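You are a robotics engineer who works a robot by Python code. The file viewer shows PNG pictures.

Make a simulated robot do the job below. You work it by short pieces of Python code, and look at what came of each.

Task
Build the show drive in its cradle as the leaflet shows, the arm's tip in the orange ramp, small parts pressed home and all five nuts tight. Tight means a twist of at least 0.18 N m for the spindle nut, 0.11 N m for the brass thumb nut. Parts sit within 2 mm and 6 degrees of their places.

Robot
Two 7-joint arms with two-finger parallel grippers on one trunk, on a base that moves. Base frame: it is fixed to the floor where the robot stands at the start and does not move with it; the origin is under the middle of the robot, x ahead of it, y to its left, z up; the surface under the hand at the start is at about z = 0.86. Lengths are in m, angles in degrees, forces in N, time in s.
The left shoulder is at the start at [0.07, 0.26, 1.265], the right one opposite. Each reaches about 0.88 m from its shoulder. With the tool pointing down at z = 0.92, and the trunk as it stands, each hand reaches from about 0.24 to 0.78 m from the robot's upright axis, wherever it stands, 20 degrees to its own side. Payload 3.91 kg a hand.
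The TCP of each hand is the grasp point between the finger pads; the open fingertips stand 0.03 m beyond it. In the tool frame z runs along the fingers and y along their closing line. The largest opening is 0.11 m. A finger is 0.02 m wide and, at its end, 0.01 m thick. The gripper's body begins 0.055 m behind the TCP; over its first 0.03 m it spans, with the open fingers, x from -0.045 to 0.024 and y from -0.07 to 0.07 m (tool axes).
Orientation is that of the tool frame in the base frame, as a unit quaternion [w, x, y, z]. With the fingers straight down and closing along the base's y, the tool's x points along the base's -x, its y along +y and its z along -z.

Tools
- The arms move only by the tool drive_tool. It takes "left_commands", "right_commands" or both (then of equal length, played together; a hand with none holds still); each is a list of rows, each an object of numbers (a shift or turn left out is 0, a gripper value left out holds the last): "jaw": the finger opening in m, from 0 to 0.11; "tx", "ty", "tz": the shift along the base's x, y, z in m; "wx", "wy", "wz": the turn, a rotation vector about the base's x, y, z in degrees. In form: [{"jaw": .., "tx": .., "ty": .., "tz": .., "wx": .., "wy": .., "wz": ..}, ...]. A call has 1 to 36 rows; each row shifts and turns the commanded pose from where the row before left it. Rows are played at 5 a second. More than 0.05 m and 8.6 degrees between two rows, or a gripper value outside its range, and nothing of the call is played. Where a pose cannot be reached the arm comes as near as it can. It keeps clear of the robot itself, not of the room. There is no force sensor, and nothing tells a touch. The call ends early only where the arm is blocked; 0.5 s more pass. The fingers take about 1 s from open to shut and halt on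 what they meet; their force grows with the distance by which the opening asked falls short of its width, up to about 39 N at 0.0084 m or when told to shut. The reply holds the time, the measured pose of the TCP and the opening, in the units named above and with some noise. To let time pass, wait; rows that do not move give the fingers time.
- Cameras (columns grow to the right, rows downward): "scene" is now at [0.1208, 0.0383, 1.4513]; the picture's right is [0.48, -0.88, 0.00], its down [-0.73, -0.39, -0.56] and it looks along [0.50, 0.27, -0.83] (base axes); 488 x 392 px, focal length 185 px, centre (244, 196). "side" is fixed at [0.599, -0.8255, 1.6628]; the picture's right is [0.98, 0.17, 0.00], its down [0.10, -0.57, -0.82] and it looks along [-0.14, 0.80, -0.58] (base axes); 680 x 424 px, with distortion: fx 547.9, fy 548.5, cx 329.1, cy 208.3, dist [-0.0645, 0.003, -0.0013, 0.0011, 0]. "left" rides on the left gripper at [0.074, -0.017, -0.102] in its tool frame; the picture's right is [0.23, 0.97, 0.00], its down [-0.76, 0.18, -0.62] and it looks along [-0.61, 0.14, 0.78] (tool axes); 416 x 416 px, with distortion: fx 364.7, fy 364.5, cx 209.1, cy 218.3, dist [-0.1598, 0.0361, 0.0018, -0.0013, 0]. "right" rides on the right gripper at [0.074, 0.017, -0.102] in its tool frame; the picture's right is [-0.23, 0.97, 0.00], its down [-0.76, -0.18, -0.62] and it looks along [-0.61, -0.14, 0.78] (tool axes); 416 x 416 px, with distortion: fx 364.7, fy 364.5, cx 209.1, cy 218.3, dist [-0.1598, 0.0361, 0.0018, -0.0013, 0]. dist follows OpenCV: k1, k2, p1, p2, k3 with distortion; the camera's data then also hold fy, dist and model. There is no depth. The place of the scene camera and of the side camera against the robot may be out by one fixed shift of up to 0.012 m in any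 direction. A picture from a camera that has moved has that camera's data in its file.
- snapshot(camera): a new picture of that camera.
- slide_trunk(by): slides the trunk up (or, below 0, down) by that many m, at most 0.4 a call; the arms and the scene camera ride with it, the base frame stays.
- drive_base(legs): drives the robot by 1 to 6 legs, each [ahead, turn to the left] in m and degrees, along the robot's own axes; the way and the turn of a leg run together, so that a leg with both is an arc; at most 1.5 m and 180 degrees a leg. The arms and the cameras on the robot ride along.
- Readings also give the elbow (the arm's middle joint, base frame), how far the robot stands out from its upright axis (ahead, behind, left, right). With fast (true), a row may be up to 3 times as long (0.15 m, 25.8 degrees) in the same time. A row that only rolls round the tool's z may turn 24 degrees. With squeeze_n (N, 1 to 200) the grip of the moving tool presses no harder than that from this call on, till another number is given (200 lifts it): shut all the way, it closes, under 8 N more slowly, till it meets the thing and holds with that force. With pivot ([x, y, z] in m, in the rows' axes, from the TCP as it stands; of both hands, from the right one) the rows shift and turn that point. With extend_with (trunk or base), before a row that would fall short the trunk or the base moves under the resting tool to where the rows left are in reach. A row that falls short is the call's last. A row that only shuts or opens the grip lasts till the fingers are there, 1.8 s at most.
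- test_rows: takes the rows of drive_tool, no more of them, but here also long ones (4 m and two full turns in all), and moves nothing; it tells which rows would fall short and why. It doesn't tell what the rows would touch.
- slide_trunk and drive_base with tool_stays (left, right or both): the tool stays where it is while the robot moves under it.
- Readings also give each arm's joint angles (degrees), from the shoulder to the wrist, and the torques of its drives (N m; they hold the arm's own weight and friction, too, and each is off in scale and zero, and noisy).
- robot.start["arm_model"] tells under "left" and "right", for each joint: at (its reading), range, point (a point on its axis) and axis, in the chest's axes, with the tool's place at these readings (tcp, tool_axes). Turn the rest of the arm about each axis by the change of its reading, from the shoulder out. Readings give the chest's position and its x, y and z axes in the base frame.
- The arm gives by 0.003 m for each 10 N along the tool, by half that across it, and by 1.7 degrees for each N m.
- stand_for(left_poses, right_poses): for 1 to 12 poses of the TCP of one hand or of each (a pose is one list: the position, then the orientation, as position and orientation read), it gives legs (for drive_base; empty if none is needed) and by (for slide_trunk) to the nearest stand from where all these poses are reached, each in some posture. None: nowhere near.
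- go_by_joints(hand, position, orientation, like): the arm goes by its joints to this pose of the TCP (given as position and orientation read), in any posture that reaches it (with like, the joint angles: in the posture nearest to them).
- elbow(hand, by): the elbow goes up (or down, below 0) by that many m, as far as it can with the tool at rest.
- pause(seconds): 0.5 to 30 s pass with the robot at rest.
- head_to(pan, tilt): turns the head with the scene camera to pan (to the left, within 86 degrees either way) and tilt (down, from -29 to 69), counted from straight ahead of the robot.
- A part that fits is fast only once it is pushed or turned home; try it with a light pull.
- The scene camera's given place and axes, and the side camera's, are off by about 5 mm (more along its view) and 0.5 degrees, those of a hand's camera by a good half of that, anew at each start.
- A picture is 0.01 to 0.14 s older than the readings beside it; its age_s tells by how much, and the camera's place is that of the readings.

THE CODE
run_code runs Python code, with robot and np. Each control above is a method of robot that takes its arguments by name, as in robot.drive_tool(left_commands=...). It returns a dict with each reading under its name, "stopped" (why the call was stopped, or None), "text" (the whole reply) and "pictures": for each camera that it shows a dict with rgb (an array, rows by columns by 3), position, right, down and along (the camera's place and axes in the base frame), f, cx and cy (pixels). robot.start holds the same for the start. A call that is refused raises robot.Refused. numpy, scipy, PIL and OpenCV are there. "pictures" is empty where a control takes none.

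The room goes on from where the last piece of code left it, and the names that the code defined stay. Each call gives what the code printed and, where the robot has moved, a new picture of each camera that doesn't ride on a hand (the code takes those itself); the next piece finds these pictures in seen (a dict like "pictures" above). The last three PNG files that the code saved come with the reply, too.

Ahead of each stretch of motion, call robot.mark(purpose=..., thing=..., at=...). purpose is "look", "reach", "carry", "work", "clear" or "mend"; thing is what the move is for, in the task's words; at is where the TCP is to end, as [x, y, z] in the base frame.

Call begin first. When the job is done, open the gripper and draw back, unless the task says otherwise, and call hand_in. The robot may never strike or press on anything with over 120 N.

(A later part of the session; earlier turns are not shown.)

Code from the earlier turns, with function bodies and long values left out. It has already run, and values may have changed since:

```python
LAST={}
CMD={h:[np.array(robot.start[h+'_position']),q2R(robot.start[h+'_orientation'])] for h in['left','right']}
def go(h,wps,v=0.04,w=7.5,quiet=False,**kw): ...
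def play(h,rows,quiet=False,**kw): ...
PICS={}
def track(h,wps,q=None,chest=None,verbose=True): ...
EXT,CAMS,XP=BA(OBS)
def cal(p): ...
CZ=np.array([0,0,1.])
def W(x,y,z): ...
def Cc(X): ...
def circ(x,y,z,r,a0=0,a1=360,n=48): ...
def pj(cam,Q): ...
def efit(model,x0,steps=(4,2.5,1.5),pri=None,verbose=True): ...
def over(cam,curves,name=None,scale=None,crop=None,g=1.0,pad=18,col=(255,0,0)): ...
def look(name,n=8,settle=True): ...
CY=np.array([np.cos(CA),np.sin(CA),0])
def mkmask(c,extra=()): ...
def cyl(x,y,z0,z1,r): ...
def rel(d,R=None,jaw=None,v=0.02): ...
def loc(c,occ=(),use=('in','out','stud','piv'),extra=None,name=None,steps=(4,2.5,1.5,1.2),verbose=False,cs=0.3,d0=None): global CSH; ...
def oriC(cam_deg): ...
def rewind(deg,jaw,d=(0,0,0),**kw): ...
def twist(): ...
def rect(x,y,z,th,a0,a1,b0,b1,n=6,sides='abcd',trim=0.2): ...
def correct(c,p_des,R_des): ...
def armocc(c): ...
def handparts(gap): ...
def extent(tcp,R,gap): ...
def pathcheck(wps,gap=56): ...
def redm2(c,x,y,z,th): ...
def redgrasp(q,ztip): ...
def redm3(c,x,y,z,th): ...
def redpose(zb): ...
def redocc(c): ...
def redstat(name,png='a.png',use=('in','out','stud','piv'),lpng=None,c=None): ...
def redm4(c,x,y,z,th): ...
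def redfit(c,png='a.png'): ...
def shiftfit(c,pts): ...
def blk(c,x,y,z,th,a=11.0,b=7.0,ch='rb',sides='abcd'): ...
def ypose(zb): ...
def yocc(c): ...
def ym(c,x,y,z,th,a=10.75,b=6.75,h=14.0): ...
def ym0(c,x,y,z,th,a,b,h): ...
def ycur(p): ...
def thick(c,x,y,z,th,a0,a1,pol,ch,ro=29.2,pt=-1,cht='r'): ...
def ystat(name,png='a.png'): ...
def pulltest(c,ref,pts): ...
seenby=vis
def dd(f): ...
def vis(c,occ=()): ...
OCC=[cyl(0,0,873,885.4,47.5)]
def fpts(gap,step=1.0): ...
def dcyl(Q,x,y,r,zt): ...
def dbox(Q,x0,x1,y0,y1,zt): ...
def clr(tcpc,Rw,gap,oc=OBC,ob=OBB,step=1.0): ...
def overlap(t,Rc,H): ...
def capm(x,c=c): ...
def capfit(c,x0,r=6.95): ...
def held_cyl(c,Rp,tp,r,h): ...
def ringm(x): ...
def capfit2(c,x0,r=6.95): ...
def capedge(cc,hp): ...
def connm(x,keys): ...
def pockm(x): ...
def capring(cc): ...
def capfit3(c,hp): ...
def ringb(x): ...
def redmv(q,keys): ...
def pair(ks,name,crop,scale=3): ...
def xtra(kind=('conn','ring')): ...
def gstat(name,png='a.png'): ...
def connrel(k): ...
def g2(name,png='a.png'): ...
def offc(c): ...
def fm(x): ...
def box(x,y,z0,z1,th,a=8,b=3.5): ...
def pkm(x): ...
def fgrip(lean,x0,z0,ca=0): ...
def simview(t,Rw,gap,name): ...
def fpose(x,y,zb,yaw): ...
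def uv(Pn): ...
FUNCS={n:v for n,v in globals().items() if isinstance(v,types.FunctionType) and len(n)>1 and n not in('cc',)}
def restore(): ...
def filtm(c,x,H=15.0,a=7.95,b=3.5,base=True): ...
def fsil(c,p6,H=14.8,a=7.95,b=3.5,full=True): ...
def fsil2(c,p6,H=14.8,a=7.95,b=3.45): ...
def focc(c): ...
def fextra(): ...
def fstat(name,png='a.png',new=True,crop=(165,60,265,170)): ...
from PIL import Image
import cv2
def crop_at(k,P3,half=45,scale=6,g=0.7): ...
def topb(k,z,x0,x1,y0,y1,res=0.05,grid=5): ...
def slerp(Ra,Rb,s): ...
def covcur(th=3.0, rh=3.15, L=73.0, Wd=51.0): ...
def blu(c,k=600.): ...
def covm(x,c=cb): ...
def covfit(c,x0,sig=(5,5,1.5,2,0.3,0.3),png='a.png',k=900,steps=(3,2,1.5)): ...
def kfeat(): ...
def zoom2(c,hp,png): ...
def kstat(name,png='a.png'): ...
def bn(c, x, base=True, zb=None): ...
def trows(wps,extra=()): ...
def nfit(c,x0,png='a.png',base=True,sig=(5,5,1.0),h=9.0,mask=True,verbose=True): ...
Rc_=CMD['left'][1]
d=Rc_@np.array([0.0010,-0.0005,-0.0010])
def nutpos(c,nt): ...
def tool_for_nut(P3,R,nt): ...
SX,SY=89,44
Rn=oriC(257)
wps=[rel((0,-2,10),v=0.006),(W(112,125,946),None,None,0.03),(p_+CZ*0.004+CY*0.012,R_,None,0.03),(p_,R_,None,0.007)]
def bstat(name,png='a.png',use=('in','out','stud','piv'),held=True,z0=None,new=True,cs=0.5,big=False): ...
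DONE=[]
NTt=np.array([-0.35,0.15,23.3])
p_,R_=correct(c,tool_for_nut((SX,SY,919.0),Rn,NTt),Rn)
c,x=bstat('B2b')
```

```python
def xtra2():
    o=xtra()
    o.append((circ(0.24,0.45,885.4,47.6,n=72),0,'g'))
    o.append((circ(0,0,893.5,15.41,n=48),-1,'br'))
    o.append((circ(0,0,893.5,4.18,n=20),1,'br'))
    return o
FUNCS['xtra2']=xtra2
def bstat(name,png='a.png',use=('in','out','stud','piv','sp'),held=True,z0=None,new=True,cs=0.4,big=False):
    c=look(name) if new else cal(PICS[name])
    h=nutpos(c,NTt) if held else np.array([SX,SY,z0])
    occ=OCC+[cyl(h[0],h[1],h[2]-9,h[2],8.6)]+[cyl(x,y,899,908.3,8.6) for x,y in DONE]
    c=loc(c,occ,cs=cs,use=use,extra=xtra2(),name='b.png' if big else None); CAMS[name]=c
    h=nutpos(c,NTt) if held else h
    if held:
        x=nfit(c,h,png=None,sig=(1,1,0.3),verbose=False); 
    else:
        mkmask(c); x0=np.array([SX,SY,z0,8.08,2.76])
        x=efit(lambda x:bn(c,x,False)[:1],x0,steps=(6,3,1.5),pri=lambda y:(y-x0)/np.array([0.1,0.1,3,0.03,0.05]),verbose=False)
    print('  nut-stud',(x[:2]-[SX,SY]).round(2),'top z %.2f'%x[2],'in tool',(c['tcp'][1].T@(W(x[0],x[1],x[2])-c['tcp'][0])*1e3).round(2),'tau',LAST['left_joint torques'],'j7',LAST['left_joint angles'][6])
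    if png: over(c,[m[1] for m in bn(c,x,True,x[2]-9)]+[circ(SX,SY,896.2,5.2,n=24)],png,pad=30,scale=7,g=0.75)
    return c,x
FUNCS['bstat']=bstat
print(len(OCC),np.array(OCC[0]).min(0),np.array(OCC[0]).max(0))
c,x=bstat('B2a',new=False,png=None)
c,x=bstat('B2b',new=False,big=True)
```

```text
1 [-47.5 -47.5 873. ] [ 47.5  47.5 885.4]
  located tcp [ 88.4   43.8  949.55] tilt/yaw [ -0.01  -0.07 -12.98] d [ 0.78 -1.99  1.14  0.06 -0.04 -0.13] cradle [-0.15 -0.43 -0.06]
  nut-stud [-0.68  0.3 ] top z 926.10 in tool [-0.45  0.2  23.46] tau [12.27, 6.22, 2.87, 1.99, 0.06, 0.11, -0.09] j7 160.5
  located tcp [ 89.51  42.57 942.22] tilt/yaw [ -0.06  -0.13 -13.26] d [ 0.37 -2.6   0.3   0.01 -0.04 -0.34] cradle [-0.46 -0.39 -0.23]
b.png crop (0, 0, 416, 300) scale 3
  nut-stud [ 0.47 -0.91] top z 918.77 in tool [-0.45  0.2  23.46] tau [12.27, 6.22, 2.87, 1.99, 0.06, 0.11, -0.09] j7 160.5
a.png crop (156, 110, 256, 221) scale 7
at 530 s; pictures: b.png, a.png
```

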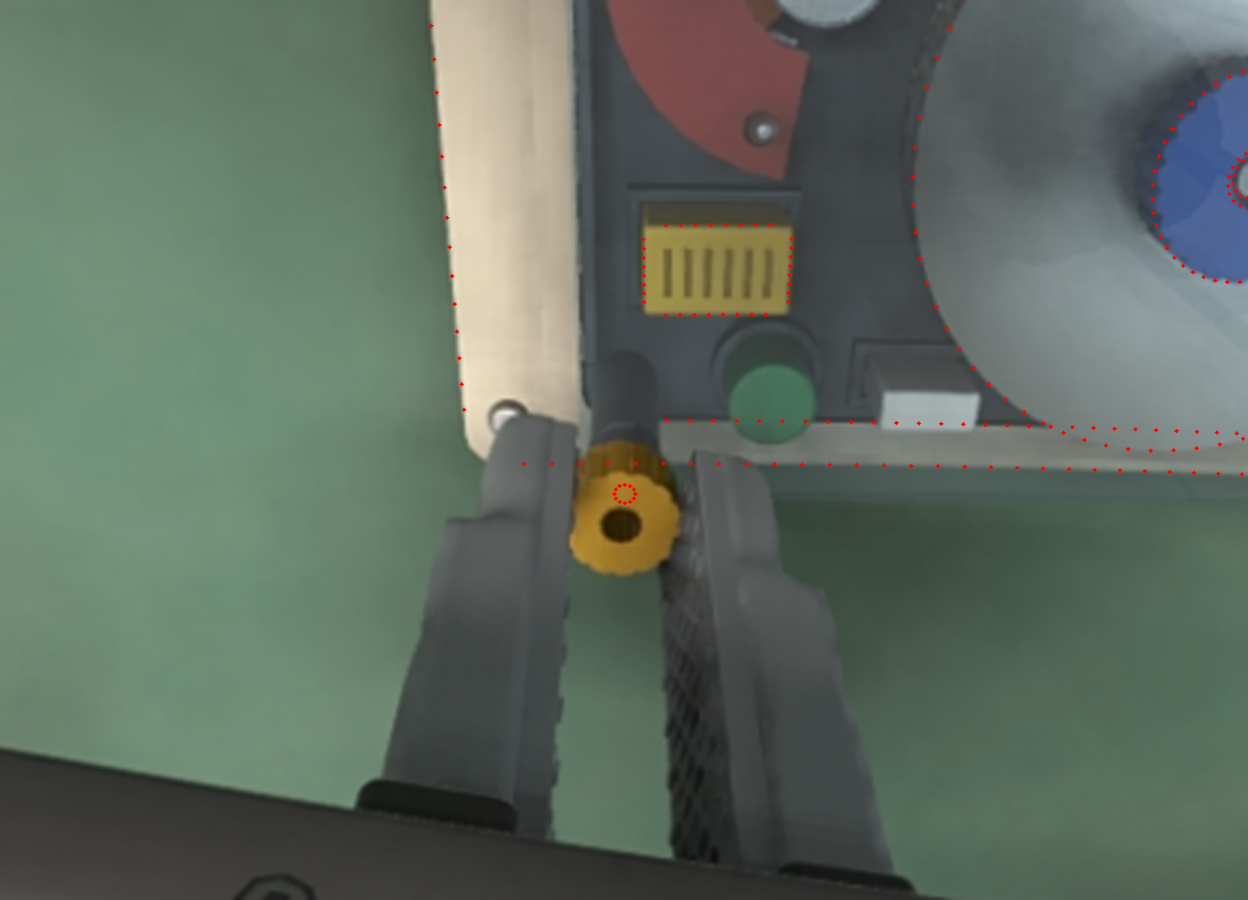

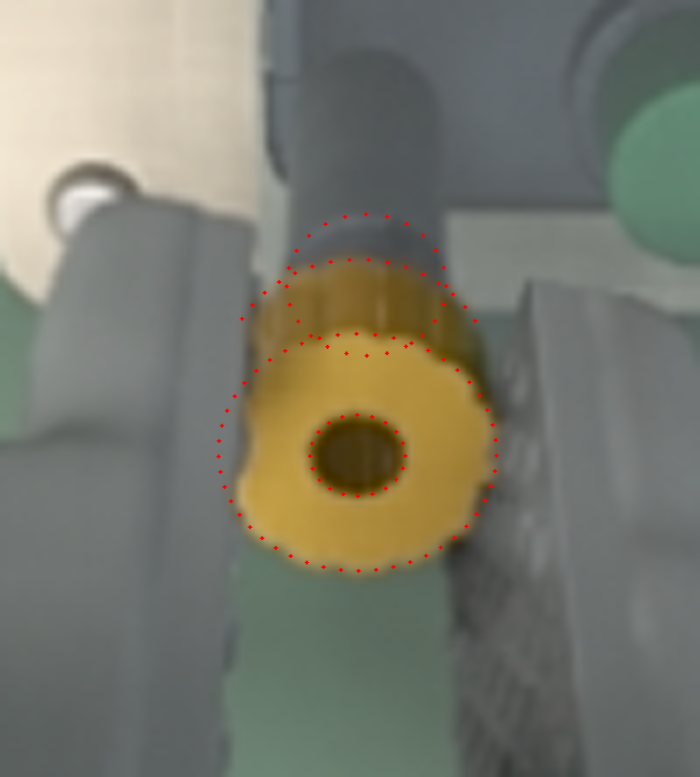

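```python
go('left',[rel((-0.4,0.85,-0.6),v=0.002),rel((-0.4,0.85,-3.4),v=0.0014)])
c,x=bstat('B2c')
```

```text
left t=531.5 pos [0.3851 0.1531 0.9382] err mm [ 1.  -0.7 -2.6] rot err [ 0.1  -0.05  0.15] gap 0.0149 q [64.9, 57.4, -104.9, 124.8, -66.2, -31.1, 159.9] tau [12.95, 6.6, 3.8, 2.61, 0.19, 0.02, -0.09]
B2c tcp(chassis mm) [ 89.8  45.3 937.2] vs cmd [ 1.6 -0.3 -1.9] rot [0.06 0.   0.17] gap 0.0149 elbow v 0.2414702075801048
  located tcp [ 89.03  43.83 938.13] tilt/yaw [ -0.13  -0.01 -12.99] d [-0.74 -1.44  0.95  0.02 -0.02 -0.12] cradle [-0.4   0.36 -0.06]
  nut-stud [-0.05  0.46] top z 914.94 in tool [-0.61  0.27 23.19] tau [13.11, 6.63, 3.9, 2.59, 0.09, 0.0, -0.05] j7 159.7
a.png crop (156, 111, 257, 222) scale 7
at 532 s; pictures: scene, side, a.png
```

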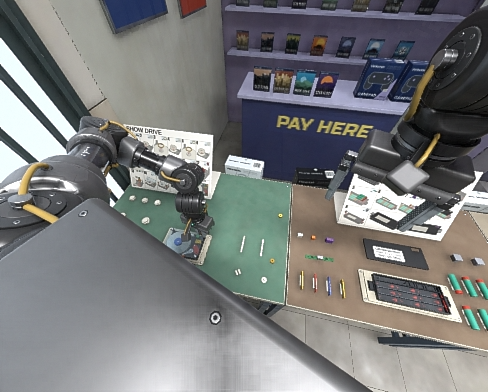

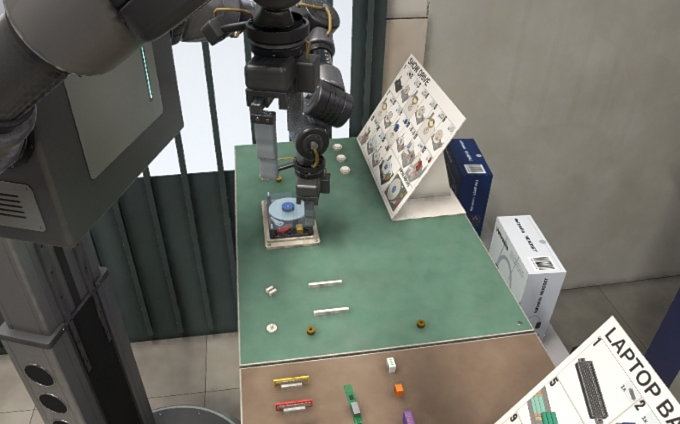

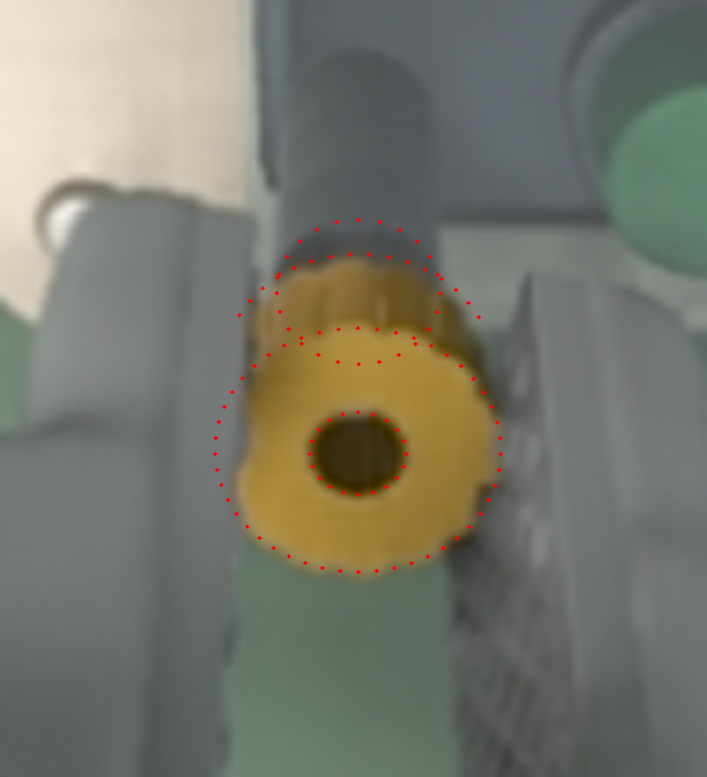

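```python
go('left',[rel((0,0.2,-3.0),v=0.001)])
c,x=bstat('B2d')
```

```text
left t=533.0 pos [0.3862 0.1538 0.9369] err mm [ 1.9 -0.1 -0.9] rot err [0.09 0.07 0.27] gap 0.0149 q [64.5, 57.3, -104.8, 124.3, -65.8, -31.2, 159.3] tau [11.81, 6.05, 3.39, 2.35, 0.23, 0.18, -0.11]
B2d tcp(chassis mm) [ 88.9  45.4 935.5] vs cmd [ 1.3  0.5 -0.5] rot [ 0.13 -0.    0.21] gap 0.0149 elbow v 0.2396224539383571
  located tcp [ 89.13  44.01 935.83] tilt/yaw [ -0.06  -0.03 -12.85] d [ 0.23 -1.44  0.32  0.02 -0.05 -0.02] cradle [-0.5   0.47  0.13]
  nut-stud [0.07 0.99] top z 912.47 in tool [-0.94  0.29 23.36] tau [12.38, 5.87, 3.2, 2.18, 0.13, 0.08, -0.08] j7 159.4
a.png crop (156, 113, 256, 222) scale 7
at 534 s; pictures: scene, side, a.png
```

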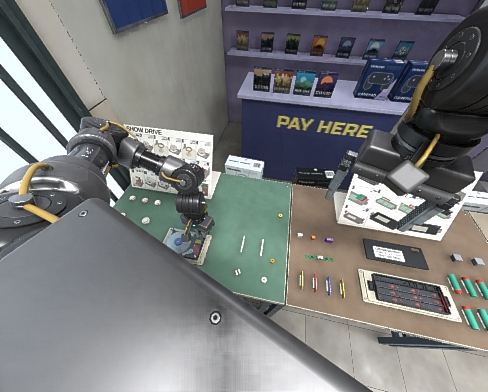

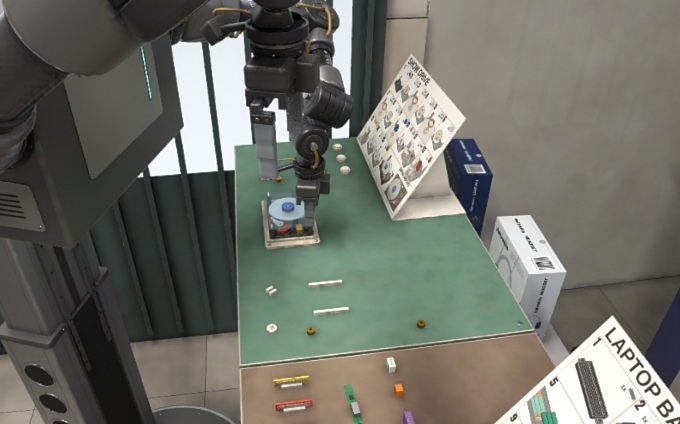

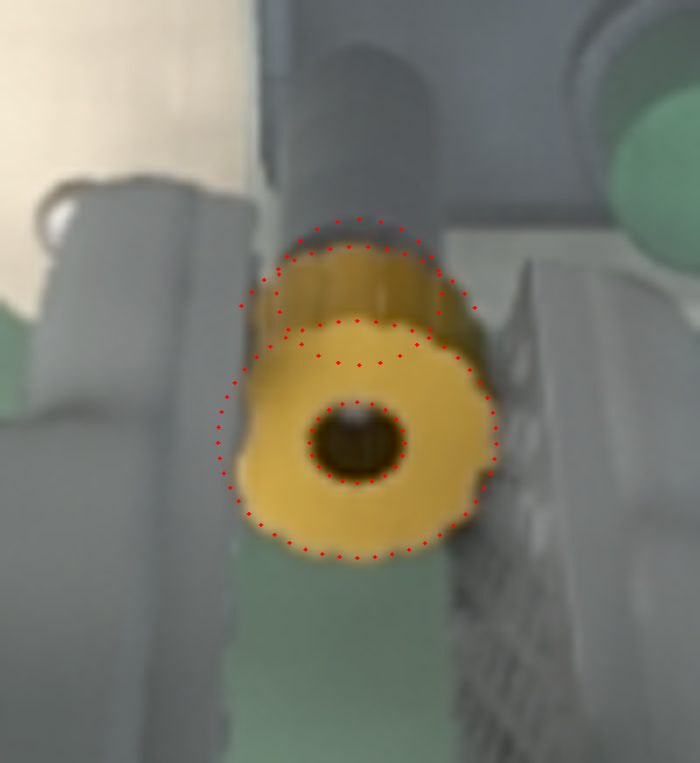

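```python
robot.mark(purpose="work",thing="brass thumb nut",at=list(map(float,W(SX,SY,932))))
NTt=np.array([0.0,0.0,22.2])
n=14
rows=[dict(tz=-0.0012)]+[dict(wz=-324/n,tz=-0.0010/n) for i in range(n)]
play('left',rows,squeeze_n=8)
c,x=bstat('B3a',held=False,z0=912.8,big=True)
```

```text
left t=537.0 pos [0.3851 0.1557 0.9342] err mm [ 0.8  1.8 -1.4] rot err [ 0.24 -0.02  0.23] gap 0.0149 q [73.7, 55.1, -118.4, 124.8, -58.6, -30.6, -163.3] tau [12.62, 3.72, 2.71, 1.67, 0.19, 0.04, -0.12]
B3a tcp(chassis mm) [ 87.8  45.1 932.8] vs cmd [ 0.6  1.4 -1.1] rot [ 0.33 -0.02  0.1 ] gap 0.0149 elbow v 0.22552374119530536
  located tcp [ 88.92  44.09 932.22] tilt/yaw [ 0.2  -0.28 23.22] d [ 1.07 -0.99 -0.56  0.15 -0.07  0.16] cradle [-0.72  0.32  0.12]
b.png crop (0, 0, 416, 300) scale 3
  nut-stud [-0.04 -0.02] top z 912.40 in tool [ 0.24 -0.03 19.82] tau [12.64, 4.08, 2.68, 1.78, 0.32, 0.01, -0.06] j7 -163.3
a.png crop (156, 117, 256, 224) scale 7
at 538 s; pictures: scene, side, b.png, a.png
```

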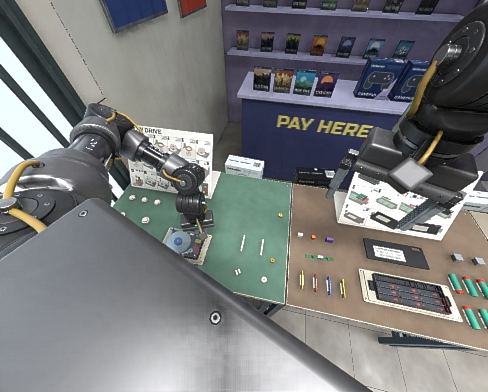

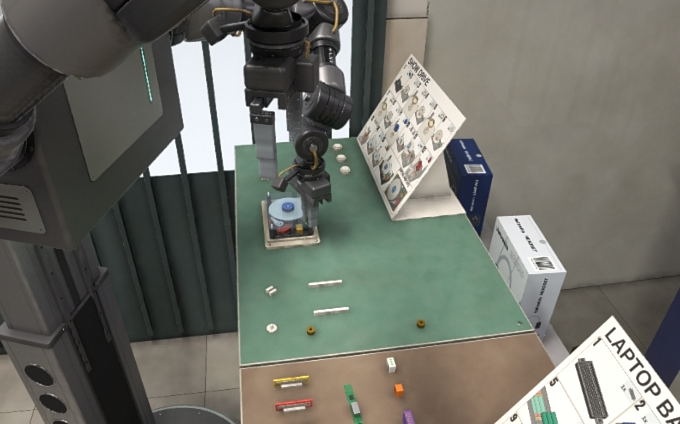

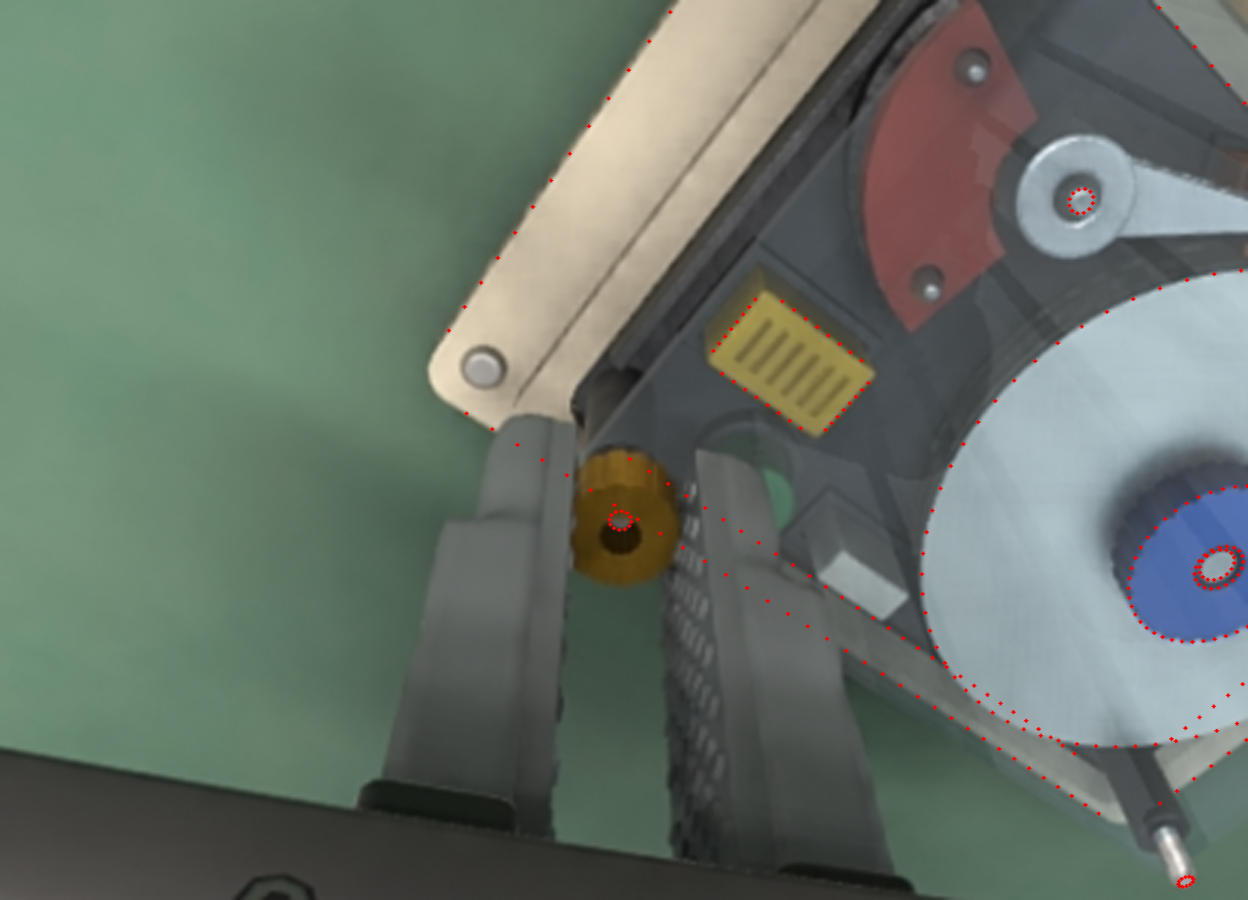

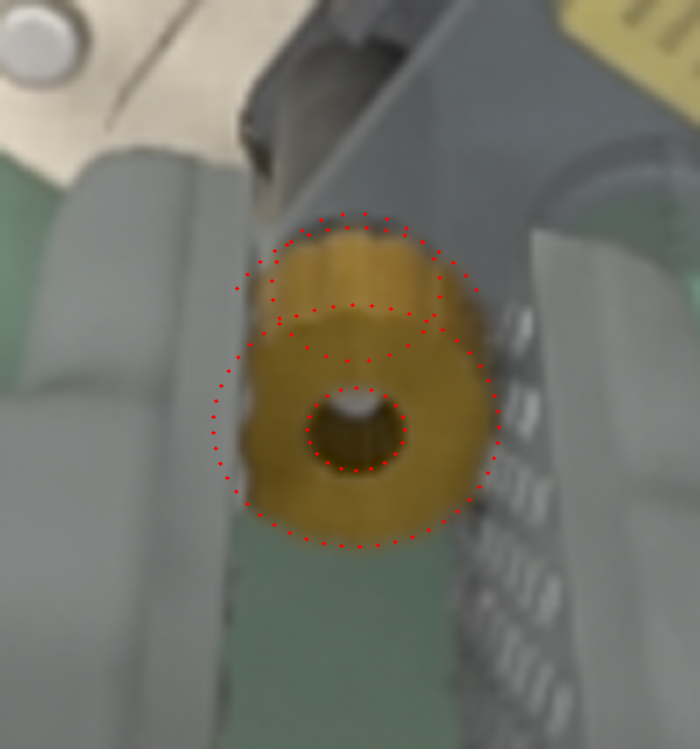

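```python
def stroke(name,z0,back=328,fwd=328,up=1.15,feed=1.15,dxy=(0,0),f=8,png='a.png'):
    rewind(back,0.023,(dxy[0],dxy[1],up),squeeze_n=200,quiet=True)
    j=LAST['left_joint angles'][6]
    n=int(np.ceil(fwd/23.9))
    play('left',[dict(jaw=0.0)]+[dict(wz=float(-fwd/n),tz=float(-feed*1e-3/n)) for i in range(n)],squeeze_n=f,quiet=True)
    print('j7 from',j,'to',LAST['left_joint angles'][6],'gap',LAST['left_finger_gap'],'t7',LAST['left_joint torques'][6],'lag',round(twist(),2),'stopped',LAST['stopped'])
    return bstat(name,held=False,z0=z0,png=png)
FUNCS['stroke']=stroke
c,x=stroke('B3b',911.3,up=2.4)
```

```text
j7 from 163.9 to -164.7 gap 0.0144 t7 -0.09 lag -0.35 stopped None
B3b tcp(chassis mm) [ 87.9  44.3 933.1] vs cmd [-0.1  1.1 -2. ] rot [ 0.11  0.15 -0.38] gap 0.0144 elbow v 0.22680106510291625
  located tcp [ 89.18  43.35 932.04] tilt/yaw [ 0.08 -0.06 22.66] d [ 1.31 -0.93 -1.08  0.18 -0.08  0.08] cradle [-0.19  0.19  0.02]
  nut-stud [0.02 0.02] top z 911.71 in tool [-0.66 -0.14 20.32] tau [13.97, 4.95, 3.8, 2.27, 0.21, -0.2, 0.0] j7 -164.6
a.png crop (155, 119, 255, 225) scale 7
at 546 s; pictures: scene, side, a.png
```

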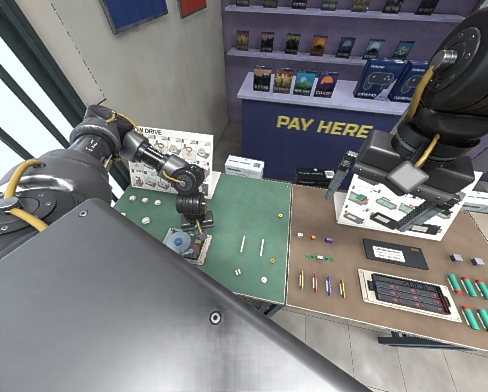

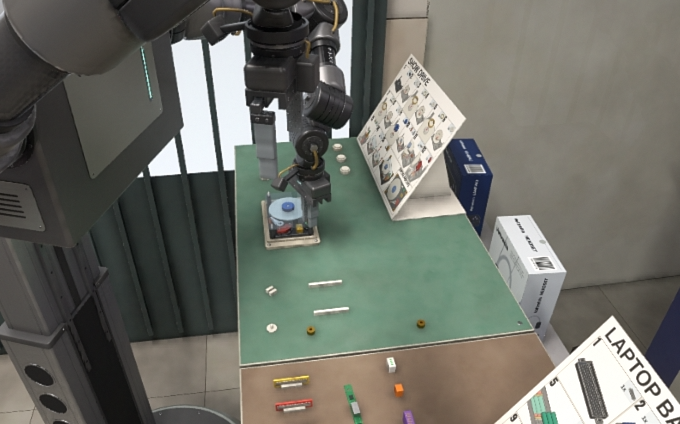

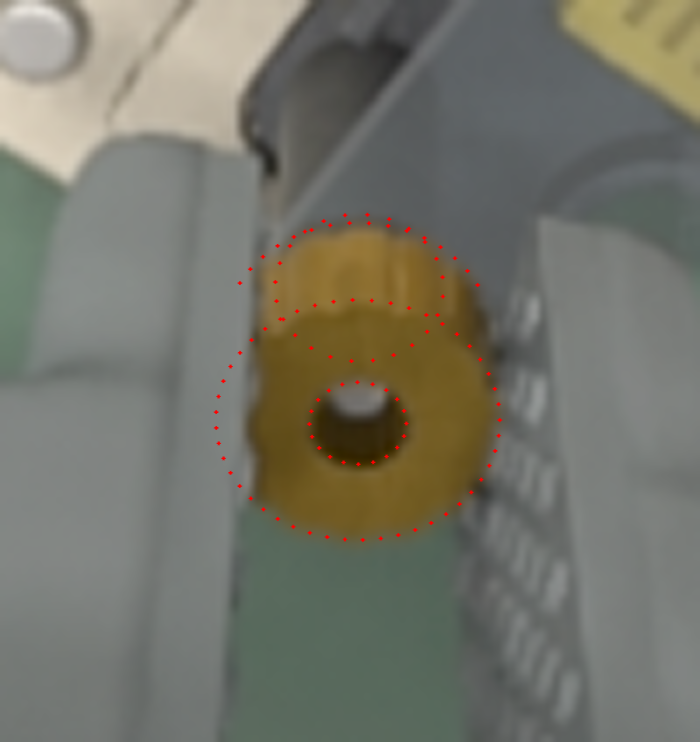

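```python
c,x=stroke('B3c',911.0,up=1.0,feed=0.73,png='b.png')
if LAST['stopped'] is None and LAST['left_finger_gap']<0.0156:
    c,x=stroke('B3d',x[2]-0.73,up=0.73,feed=0.73)
```

```text
j7 from 164.0 to -164.0 gap 0.0145 t7 -0.04 lag -0.35 stopped None
B3c tcp(chassis mm) [ 88.9  43.8 933.2] vs cmd [-0.3  0.  -2.2] rot [ 0.25  0.04 -0.4 ] gap 0.0145 elbow v 0.22824566260420653
  located tcp [ 89.02  43.67 932.65] tilt/yaw [ 0.1  -0.15 22.96] d [ 0.16 -0.11 -0.5   0.1  -0.05  0.4 ] cradle [-0.34  0.25  0.26]
  nut-stud [0.   0.02] top z 911.09 in tool [-0.26 -0.13 21.56] tau [12.52, 5.09, 2.25, 1.88, -0.29, 0.0, -0.09] j7 -164.0
b.png crop (155, 117, 256, 223) scale 7
j7 from 164.4 to -164.4 gap 0.0142 t7 -0.04 lag -0.35 stopped None
B3d tcp(chassis mm) [ 88.9  43.8 932.8] vs cmd [-0.3  0.  -2.6] rot [ 0.38  0.05 -0.45] gap 0.0142 elbow v 0.2248030017390488
  located tcp [ 89.13  43.68 932.47] tilt/yaw [ 0.35 -0.24 22.84] d [ 0.27 -0.08 -0.32  0.23 -0.04  0.33] cradle [-0.17  0.32  0.27]
  nut-stud [-0.02 -0.01] top z 910.34 in tool [-0.22 -0.09 22.13] tau [12.92, 4.48, 3.01, 1.85, 0.26, -0.03, -0.04] j7 -164.3
a.png crop (155, 117, 256, 222) scale 7
at 563 s; pictures: scene, side, b.png, a.png
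```

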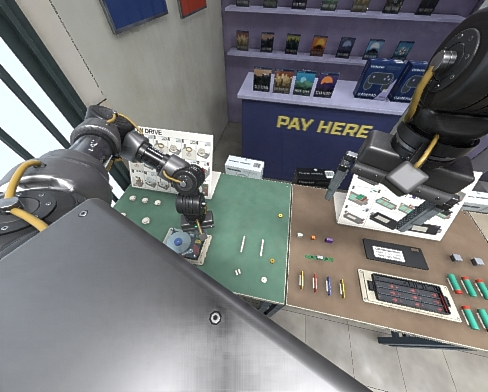

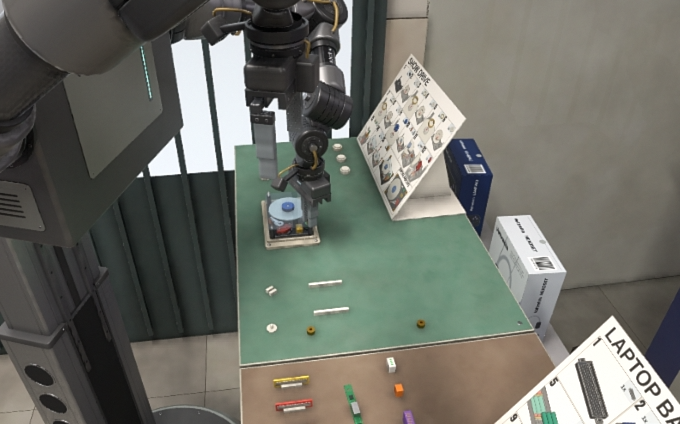

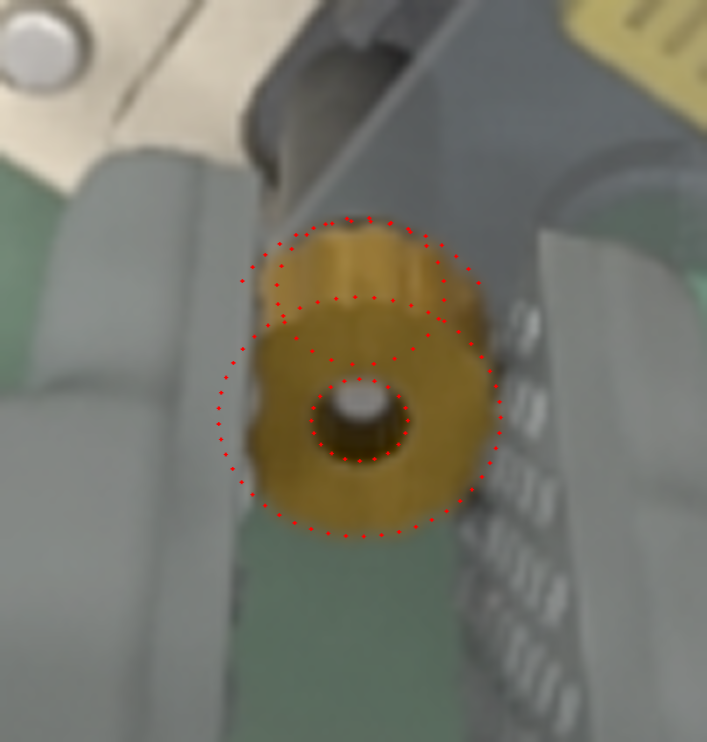

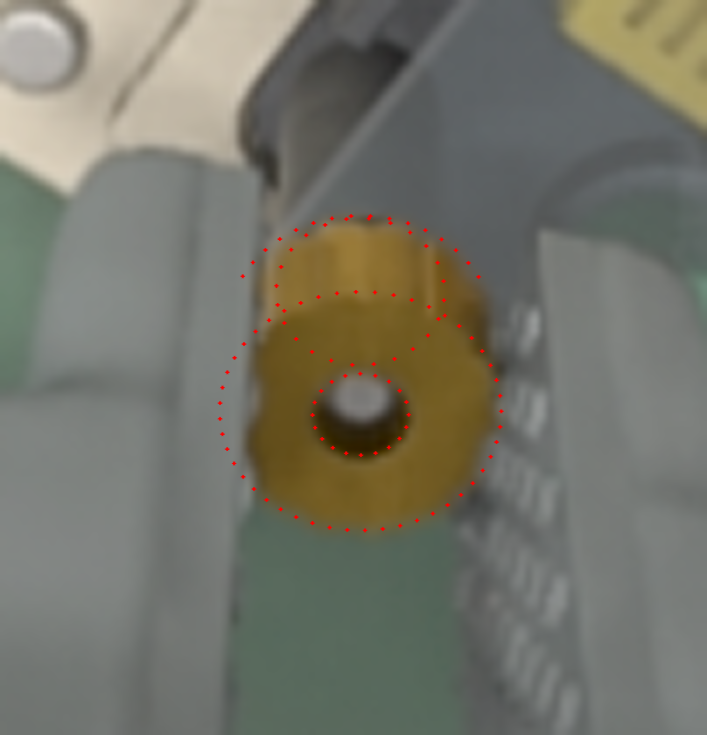

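```python
c,x=stroke('B3e',x[2]-0.73,up=0.73,feed=0.73,png='b.png')
if LAST['stopped'] is None and LAST['left_finger_gap']<0.0152:
    c,x=stroke('B3f',x[2]-0.73,up=0.73,feed=0.73)
```

```text
j7 from 163.7 to -163.8 gap 0.0148 t7 -0.09 lag -0.24 stopped None
B3e tcp(chassis mm) [ 89.6  45.1 932.9] vs cmd [ 1.2 -0.2 -2.4] rot [ 0.3   0.01 -0.07] gap 0.0147 elbow v 0.2262060633919918
  located tcp [ 88.82  44.12 932.09] tilt/yaw [ 0.11 -0.25 23.46] d [-0.74 -0.99 -0.82  0.1  -0.11  0.57] cradle [-0.34 -0.06  0.63]
  nut-stud [-0.02 -0.03] top z 909.96 in tool [ 0.3  -0.1  22.13] tau [13.83, 4.77, 3.41, 2.02, 0.1, -0.1, 0.0] j7 -163.8
b.png crop (156, 116, 256, 221) scale 7
j7 from 164.0 to -164.5 gap 0.0151 t7 -0.01 lag -0.14 stopped None
B3f tcp(chassis mm) [ 88.2  45.3 931.3] vs cmd [ 0.9  1.1 -4.1] rot [ 0.26 -0.04 -0.12] gap 0.0146 elbow v 0.22931380033636067
  located tcp [ 88.55  44.86 931.67] tilt/yaw [ 0.14 -0.27 23.34] d [ 0.31 -0.39  0.41  0.17 -0.06  0.5 ] cradle [ 0.01 -0.01  0.56]
  nut-stud [-0.01  0.01] top z 910.02 in tool [ 1.07 -0.08 21.64] tau [13.41, 4.76, 3.16, 2.48, 0.16, 0.08, -0.01] j7 -164.4
a.png crop (156, 115, 257, 220) scale 7
at 580 s; pictures: scene, side, b.png, a.png
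```

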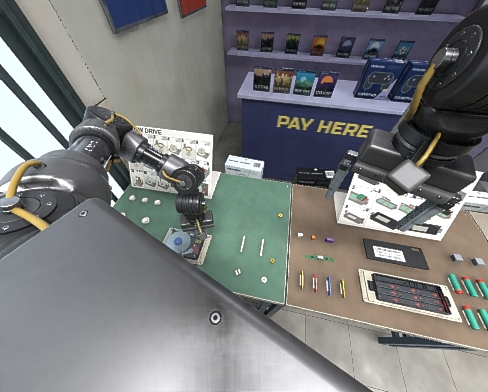

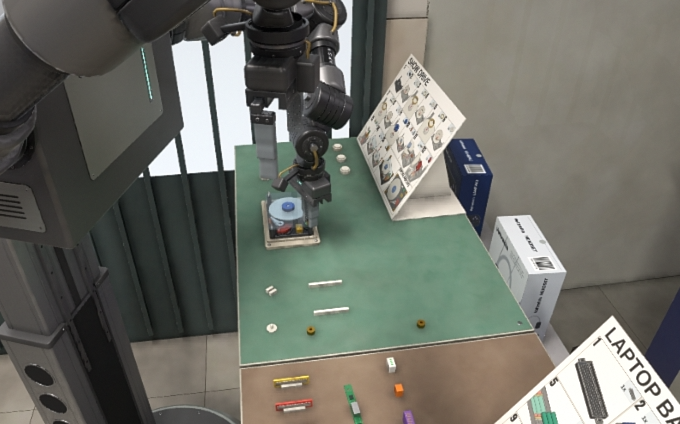

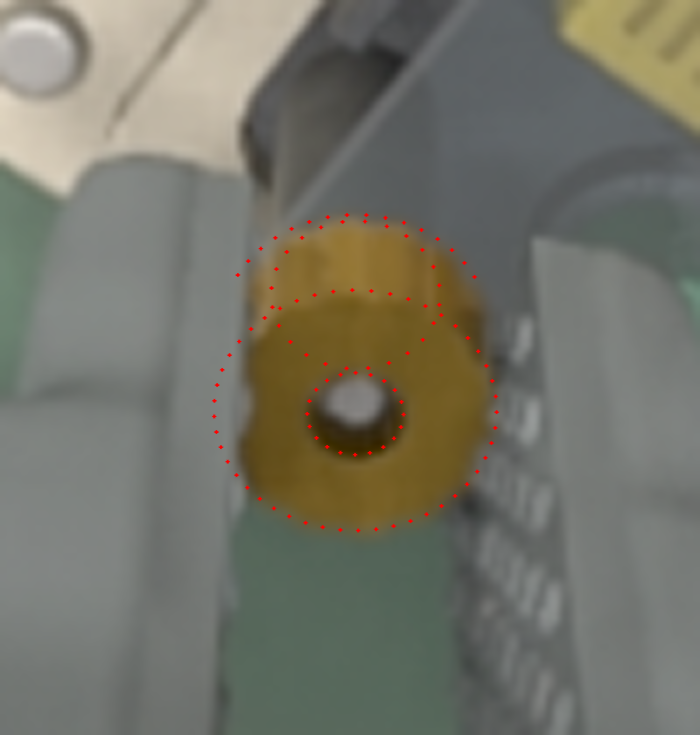

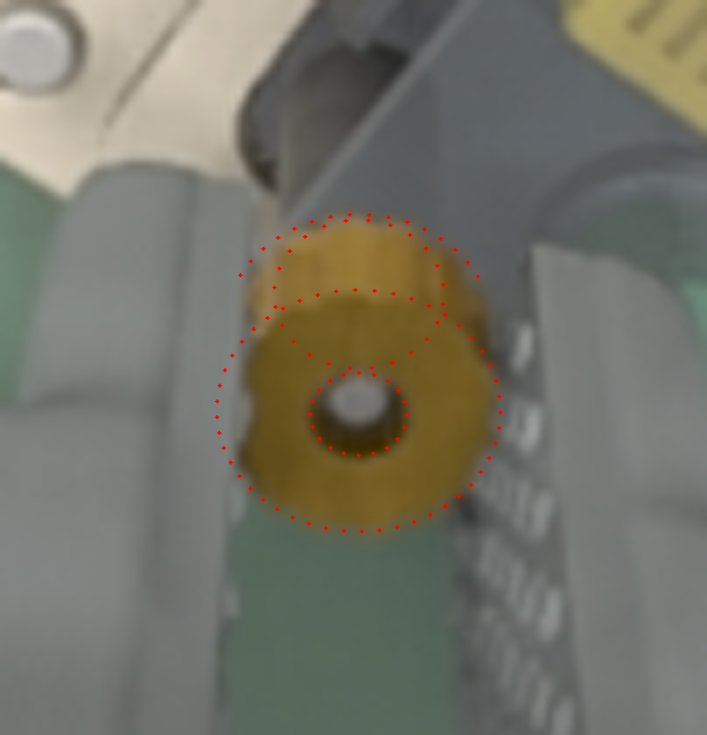

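```python
def plane_v(c,P0,half=14,res=0.04):
    # vertical plane through P0 facing the camera
    pc=Cc(c['position'])[0]; d=np.array([pc[0]-P0[0],pc[1]-P0[1],0]); d/=np.linalg.norm(d); e=np.array([-d[1],d[0],0])
    u=np.arange(-half,half,res); z=np.arange(half,-half,-res)
    U,Z=np.meshgrid(u,z); Q=np.array(P0,float)+U.reshape(-1,1)*e+Z.reshape(-1,1)*np.array([0,0,1.])
    px=pj(c,Q).reshape(len(z),len(u),2).astype(np.float32)
    return cv2.remap(np.asarray(c['rgb'],np.float32),px[...,0],px[...,1],cv2.INTER_CUBIC), np.degrees(np.arctan2(pc[2]-P0[2],np.hypot(pc[0]-P0[0],pc[1]-P0[1])))
acc=[]
for k in ['F2b','F2c','F3a','F3b','F3c','F3e','F3f']:
    cc=dict(CAMS[k]); cc.pop('mask',None)
    x0=np.array([128.0,181.5,867.3,8.05,2.7])
    x_=efit(lambda x:bn(cc,x,False),x0,steps=(8,4,2,1.5),pri=lambda y:(y-x0)/np.array([0.3,0.3,5,1,1]),verbose=False)
    im,el=plane_v(cc,(x_[0],x_[1],x_[2]-5)); acc.append(im); print(k,x_.round(2),'elev',round(el,1))
im=np.mean(acc,0); im=np.ascontiguousarray((np.clip(im/im.max(),0,1)**0.55*255).astype(np.uint8))
for z in range(-10,8): cv2.line(im,(0,int((14-z)/0.04)),(14 if z%5 else 40,int((14-z)/0.04)),(255,0,0),1)
Image.fromarray(im).save('a.png')
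print([ (k,r[1]) for k,*r in [(a,0,c_) for a,b,c_ in seenby((-170,-12,864))]])
```

```text
F2b [128.08 179.44 868.38   7.8    2.47] elev 23.1
F2c [128.07 179.33 868.51   7.82   2.5 ] elev 23.0
F3a [128.07 179.07 868.65   7.79   2.51] elev 22.3
F3b [128.07 179.12 868.49   7.73   2.5 ] elev 22.3
F3c [128.05 178.27 868.44   7.72   2.5 ] elev 22.3
F3e [128.04 177.45 869.31   7.75   2.51] elev 22.1
F3f [128.04 177.18 869.73   7.8    2.47] elev 21.6
[('H1', 266), ('H2', 209), ('F1b', 123), ('F1c', 123)]
at 580 s; pictures: a.png
```

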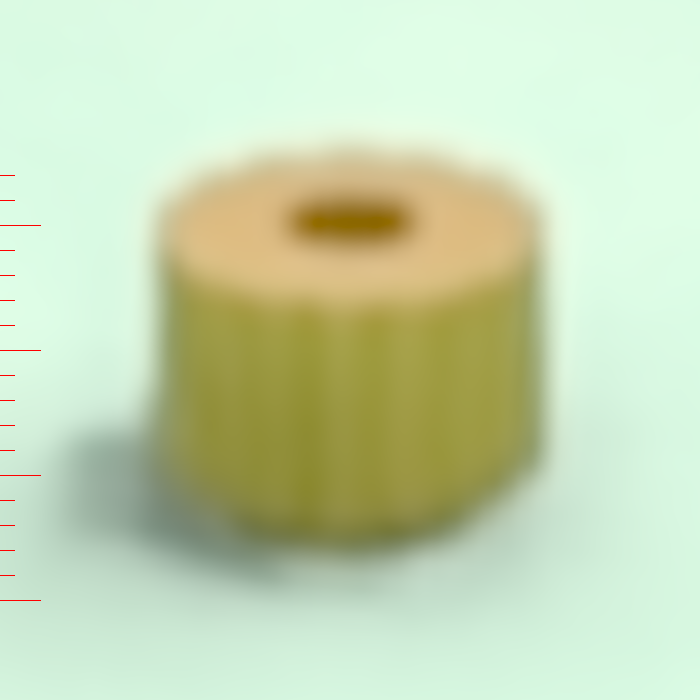

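```python
def t7read(n=10):
    v=[];g=[];tw=[]
    for i in range(n):
        r=robot.snapshot(camera='left')
        if 'left_joint torques' not in r: return None
        v.append(r['left_joint torques'][6]); g.append(r['left_finger_gap']); tw.append(r['left_joint angles'][6])
    return np.mean(v),np.std(v),np.mean(g),np.mean(tw)
FUNCS['t7read']=t7read
print(t7read())
rewind(70,0.023,(0.3,-0.6,1.2),squeeze_n=200)
print('open',t7read())
c,x=bstat('B4a',held=False,z0=910.0)
```

```text
None
left t=582.1 pos [0.3836 0.1544 0.9335] err mm [-0.3  1.  -4.9] rot err [-0.11  0.28  0.14] gap 0.0229 q [70.5, 56.4, -113.8, 124.7, -60.8, -30.7, -94.2] tau [13.41, 4.55, 3.37, 2.56, 0.14, -0.11, -0.12]
open None
B4a tcp(chassis mm) [ 87.8  44.  932.1] vs cmd [ 0.1  1.6 -4.4] rot [-0.24  0.27 -0.12] gap 0.0229 elbow v 0.23338302553364504
  located tcp [ 88.55  43.47 931.95] tilt/yaw [ 0.09  0.22 93.35] d [ 0.72 -0.53 -0.17 -0.    0.03  0.51] cradle [ 0.08 -0.07  0.49]
  nut-stud [ 0.01 -0.17] top z 910.24 in tool [ 0.41 -0.39 21.71] tau [13.98, 4.85, 3.61, 2.41, 0.14, -0.06, -0.13] j7 -94.5
a.png crop (155, 116, 255, 221) scale 7
at 583 s; pictures: scene, side, a.png
```

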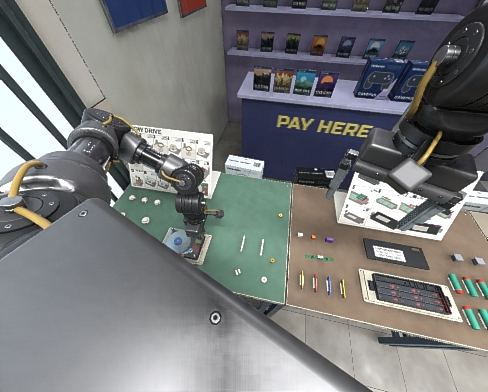

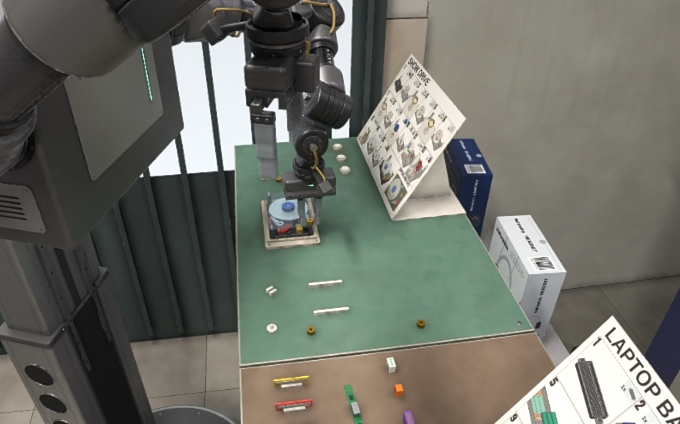

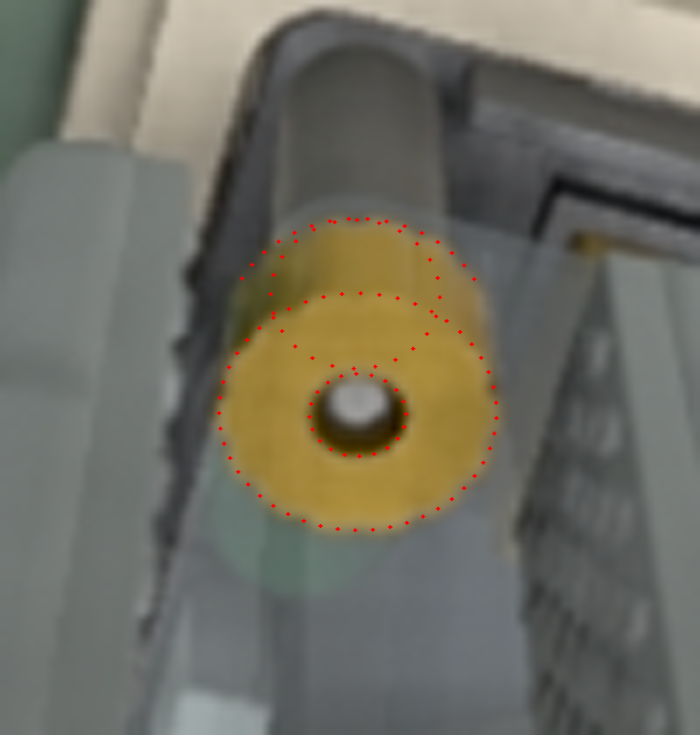

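```python
def covlines(dx=0,dy=0,z0=896.0,th=3.0):
    return rect(23+dx,dy,z0,0,-73,73,-51,51,n=60,trim=0.04)+rect(23+dx,dy,z0+th,0,-73,73,-51,51,n=60,trim=0.04)
over(c,[],'b.png',crop=(130,60,416,270),scale=4.4,g=0.7)
over(c,covlines(),'a.png',crop=(130,60,416,270),scale=4.4,g=0.7)
over(CAMS['B3f'],covlines(),'c.png',crop=(150,0,416,300),scale=4,g=0.7)
```

```text
b.png crop (130, 60, 416, 270) scale 4.4
a.png crop (130, 60, 416, 270) scale 4.4
c.png crop (150, 0, 416, 300) scale 4
at 583 s; pictures: b.png, a.png, c.png
```

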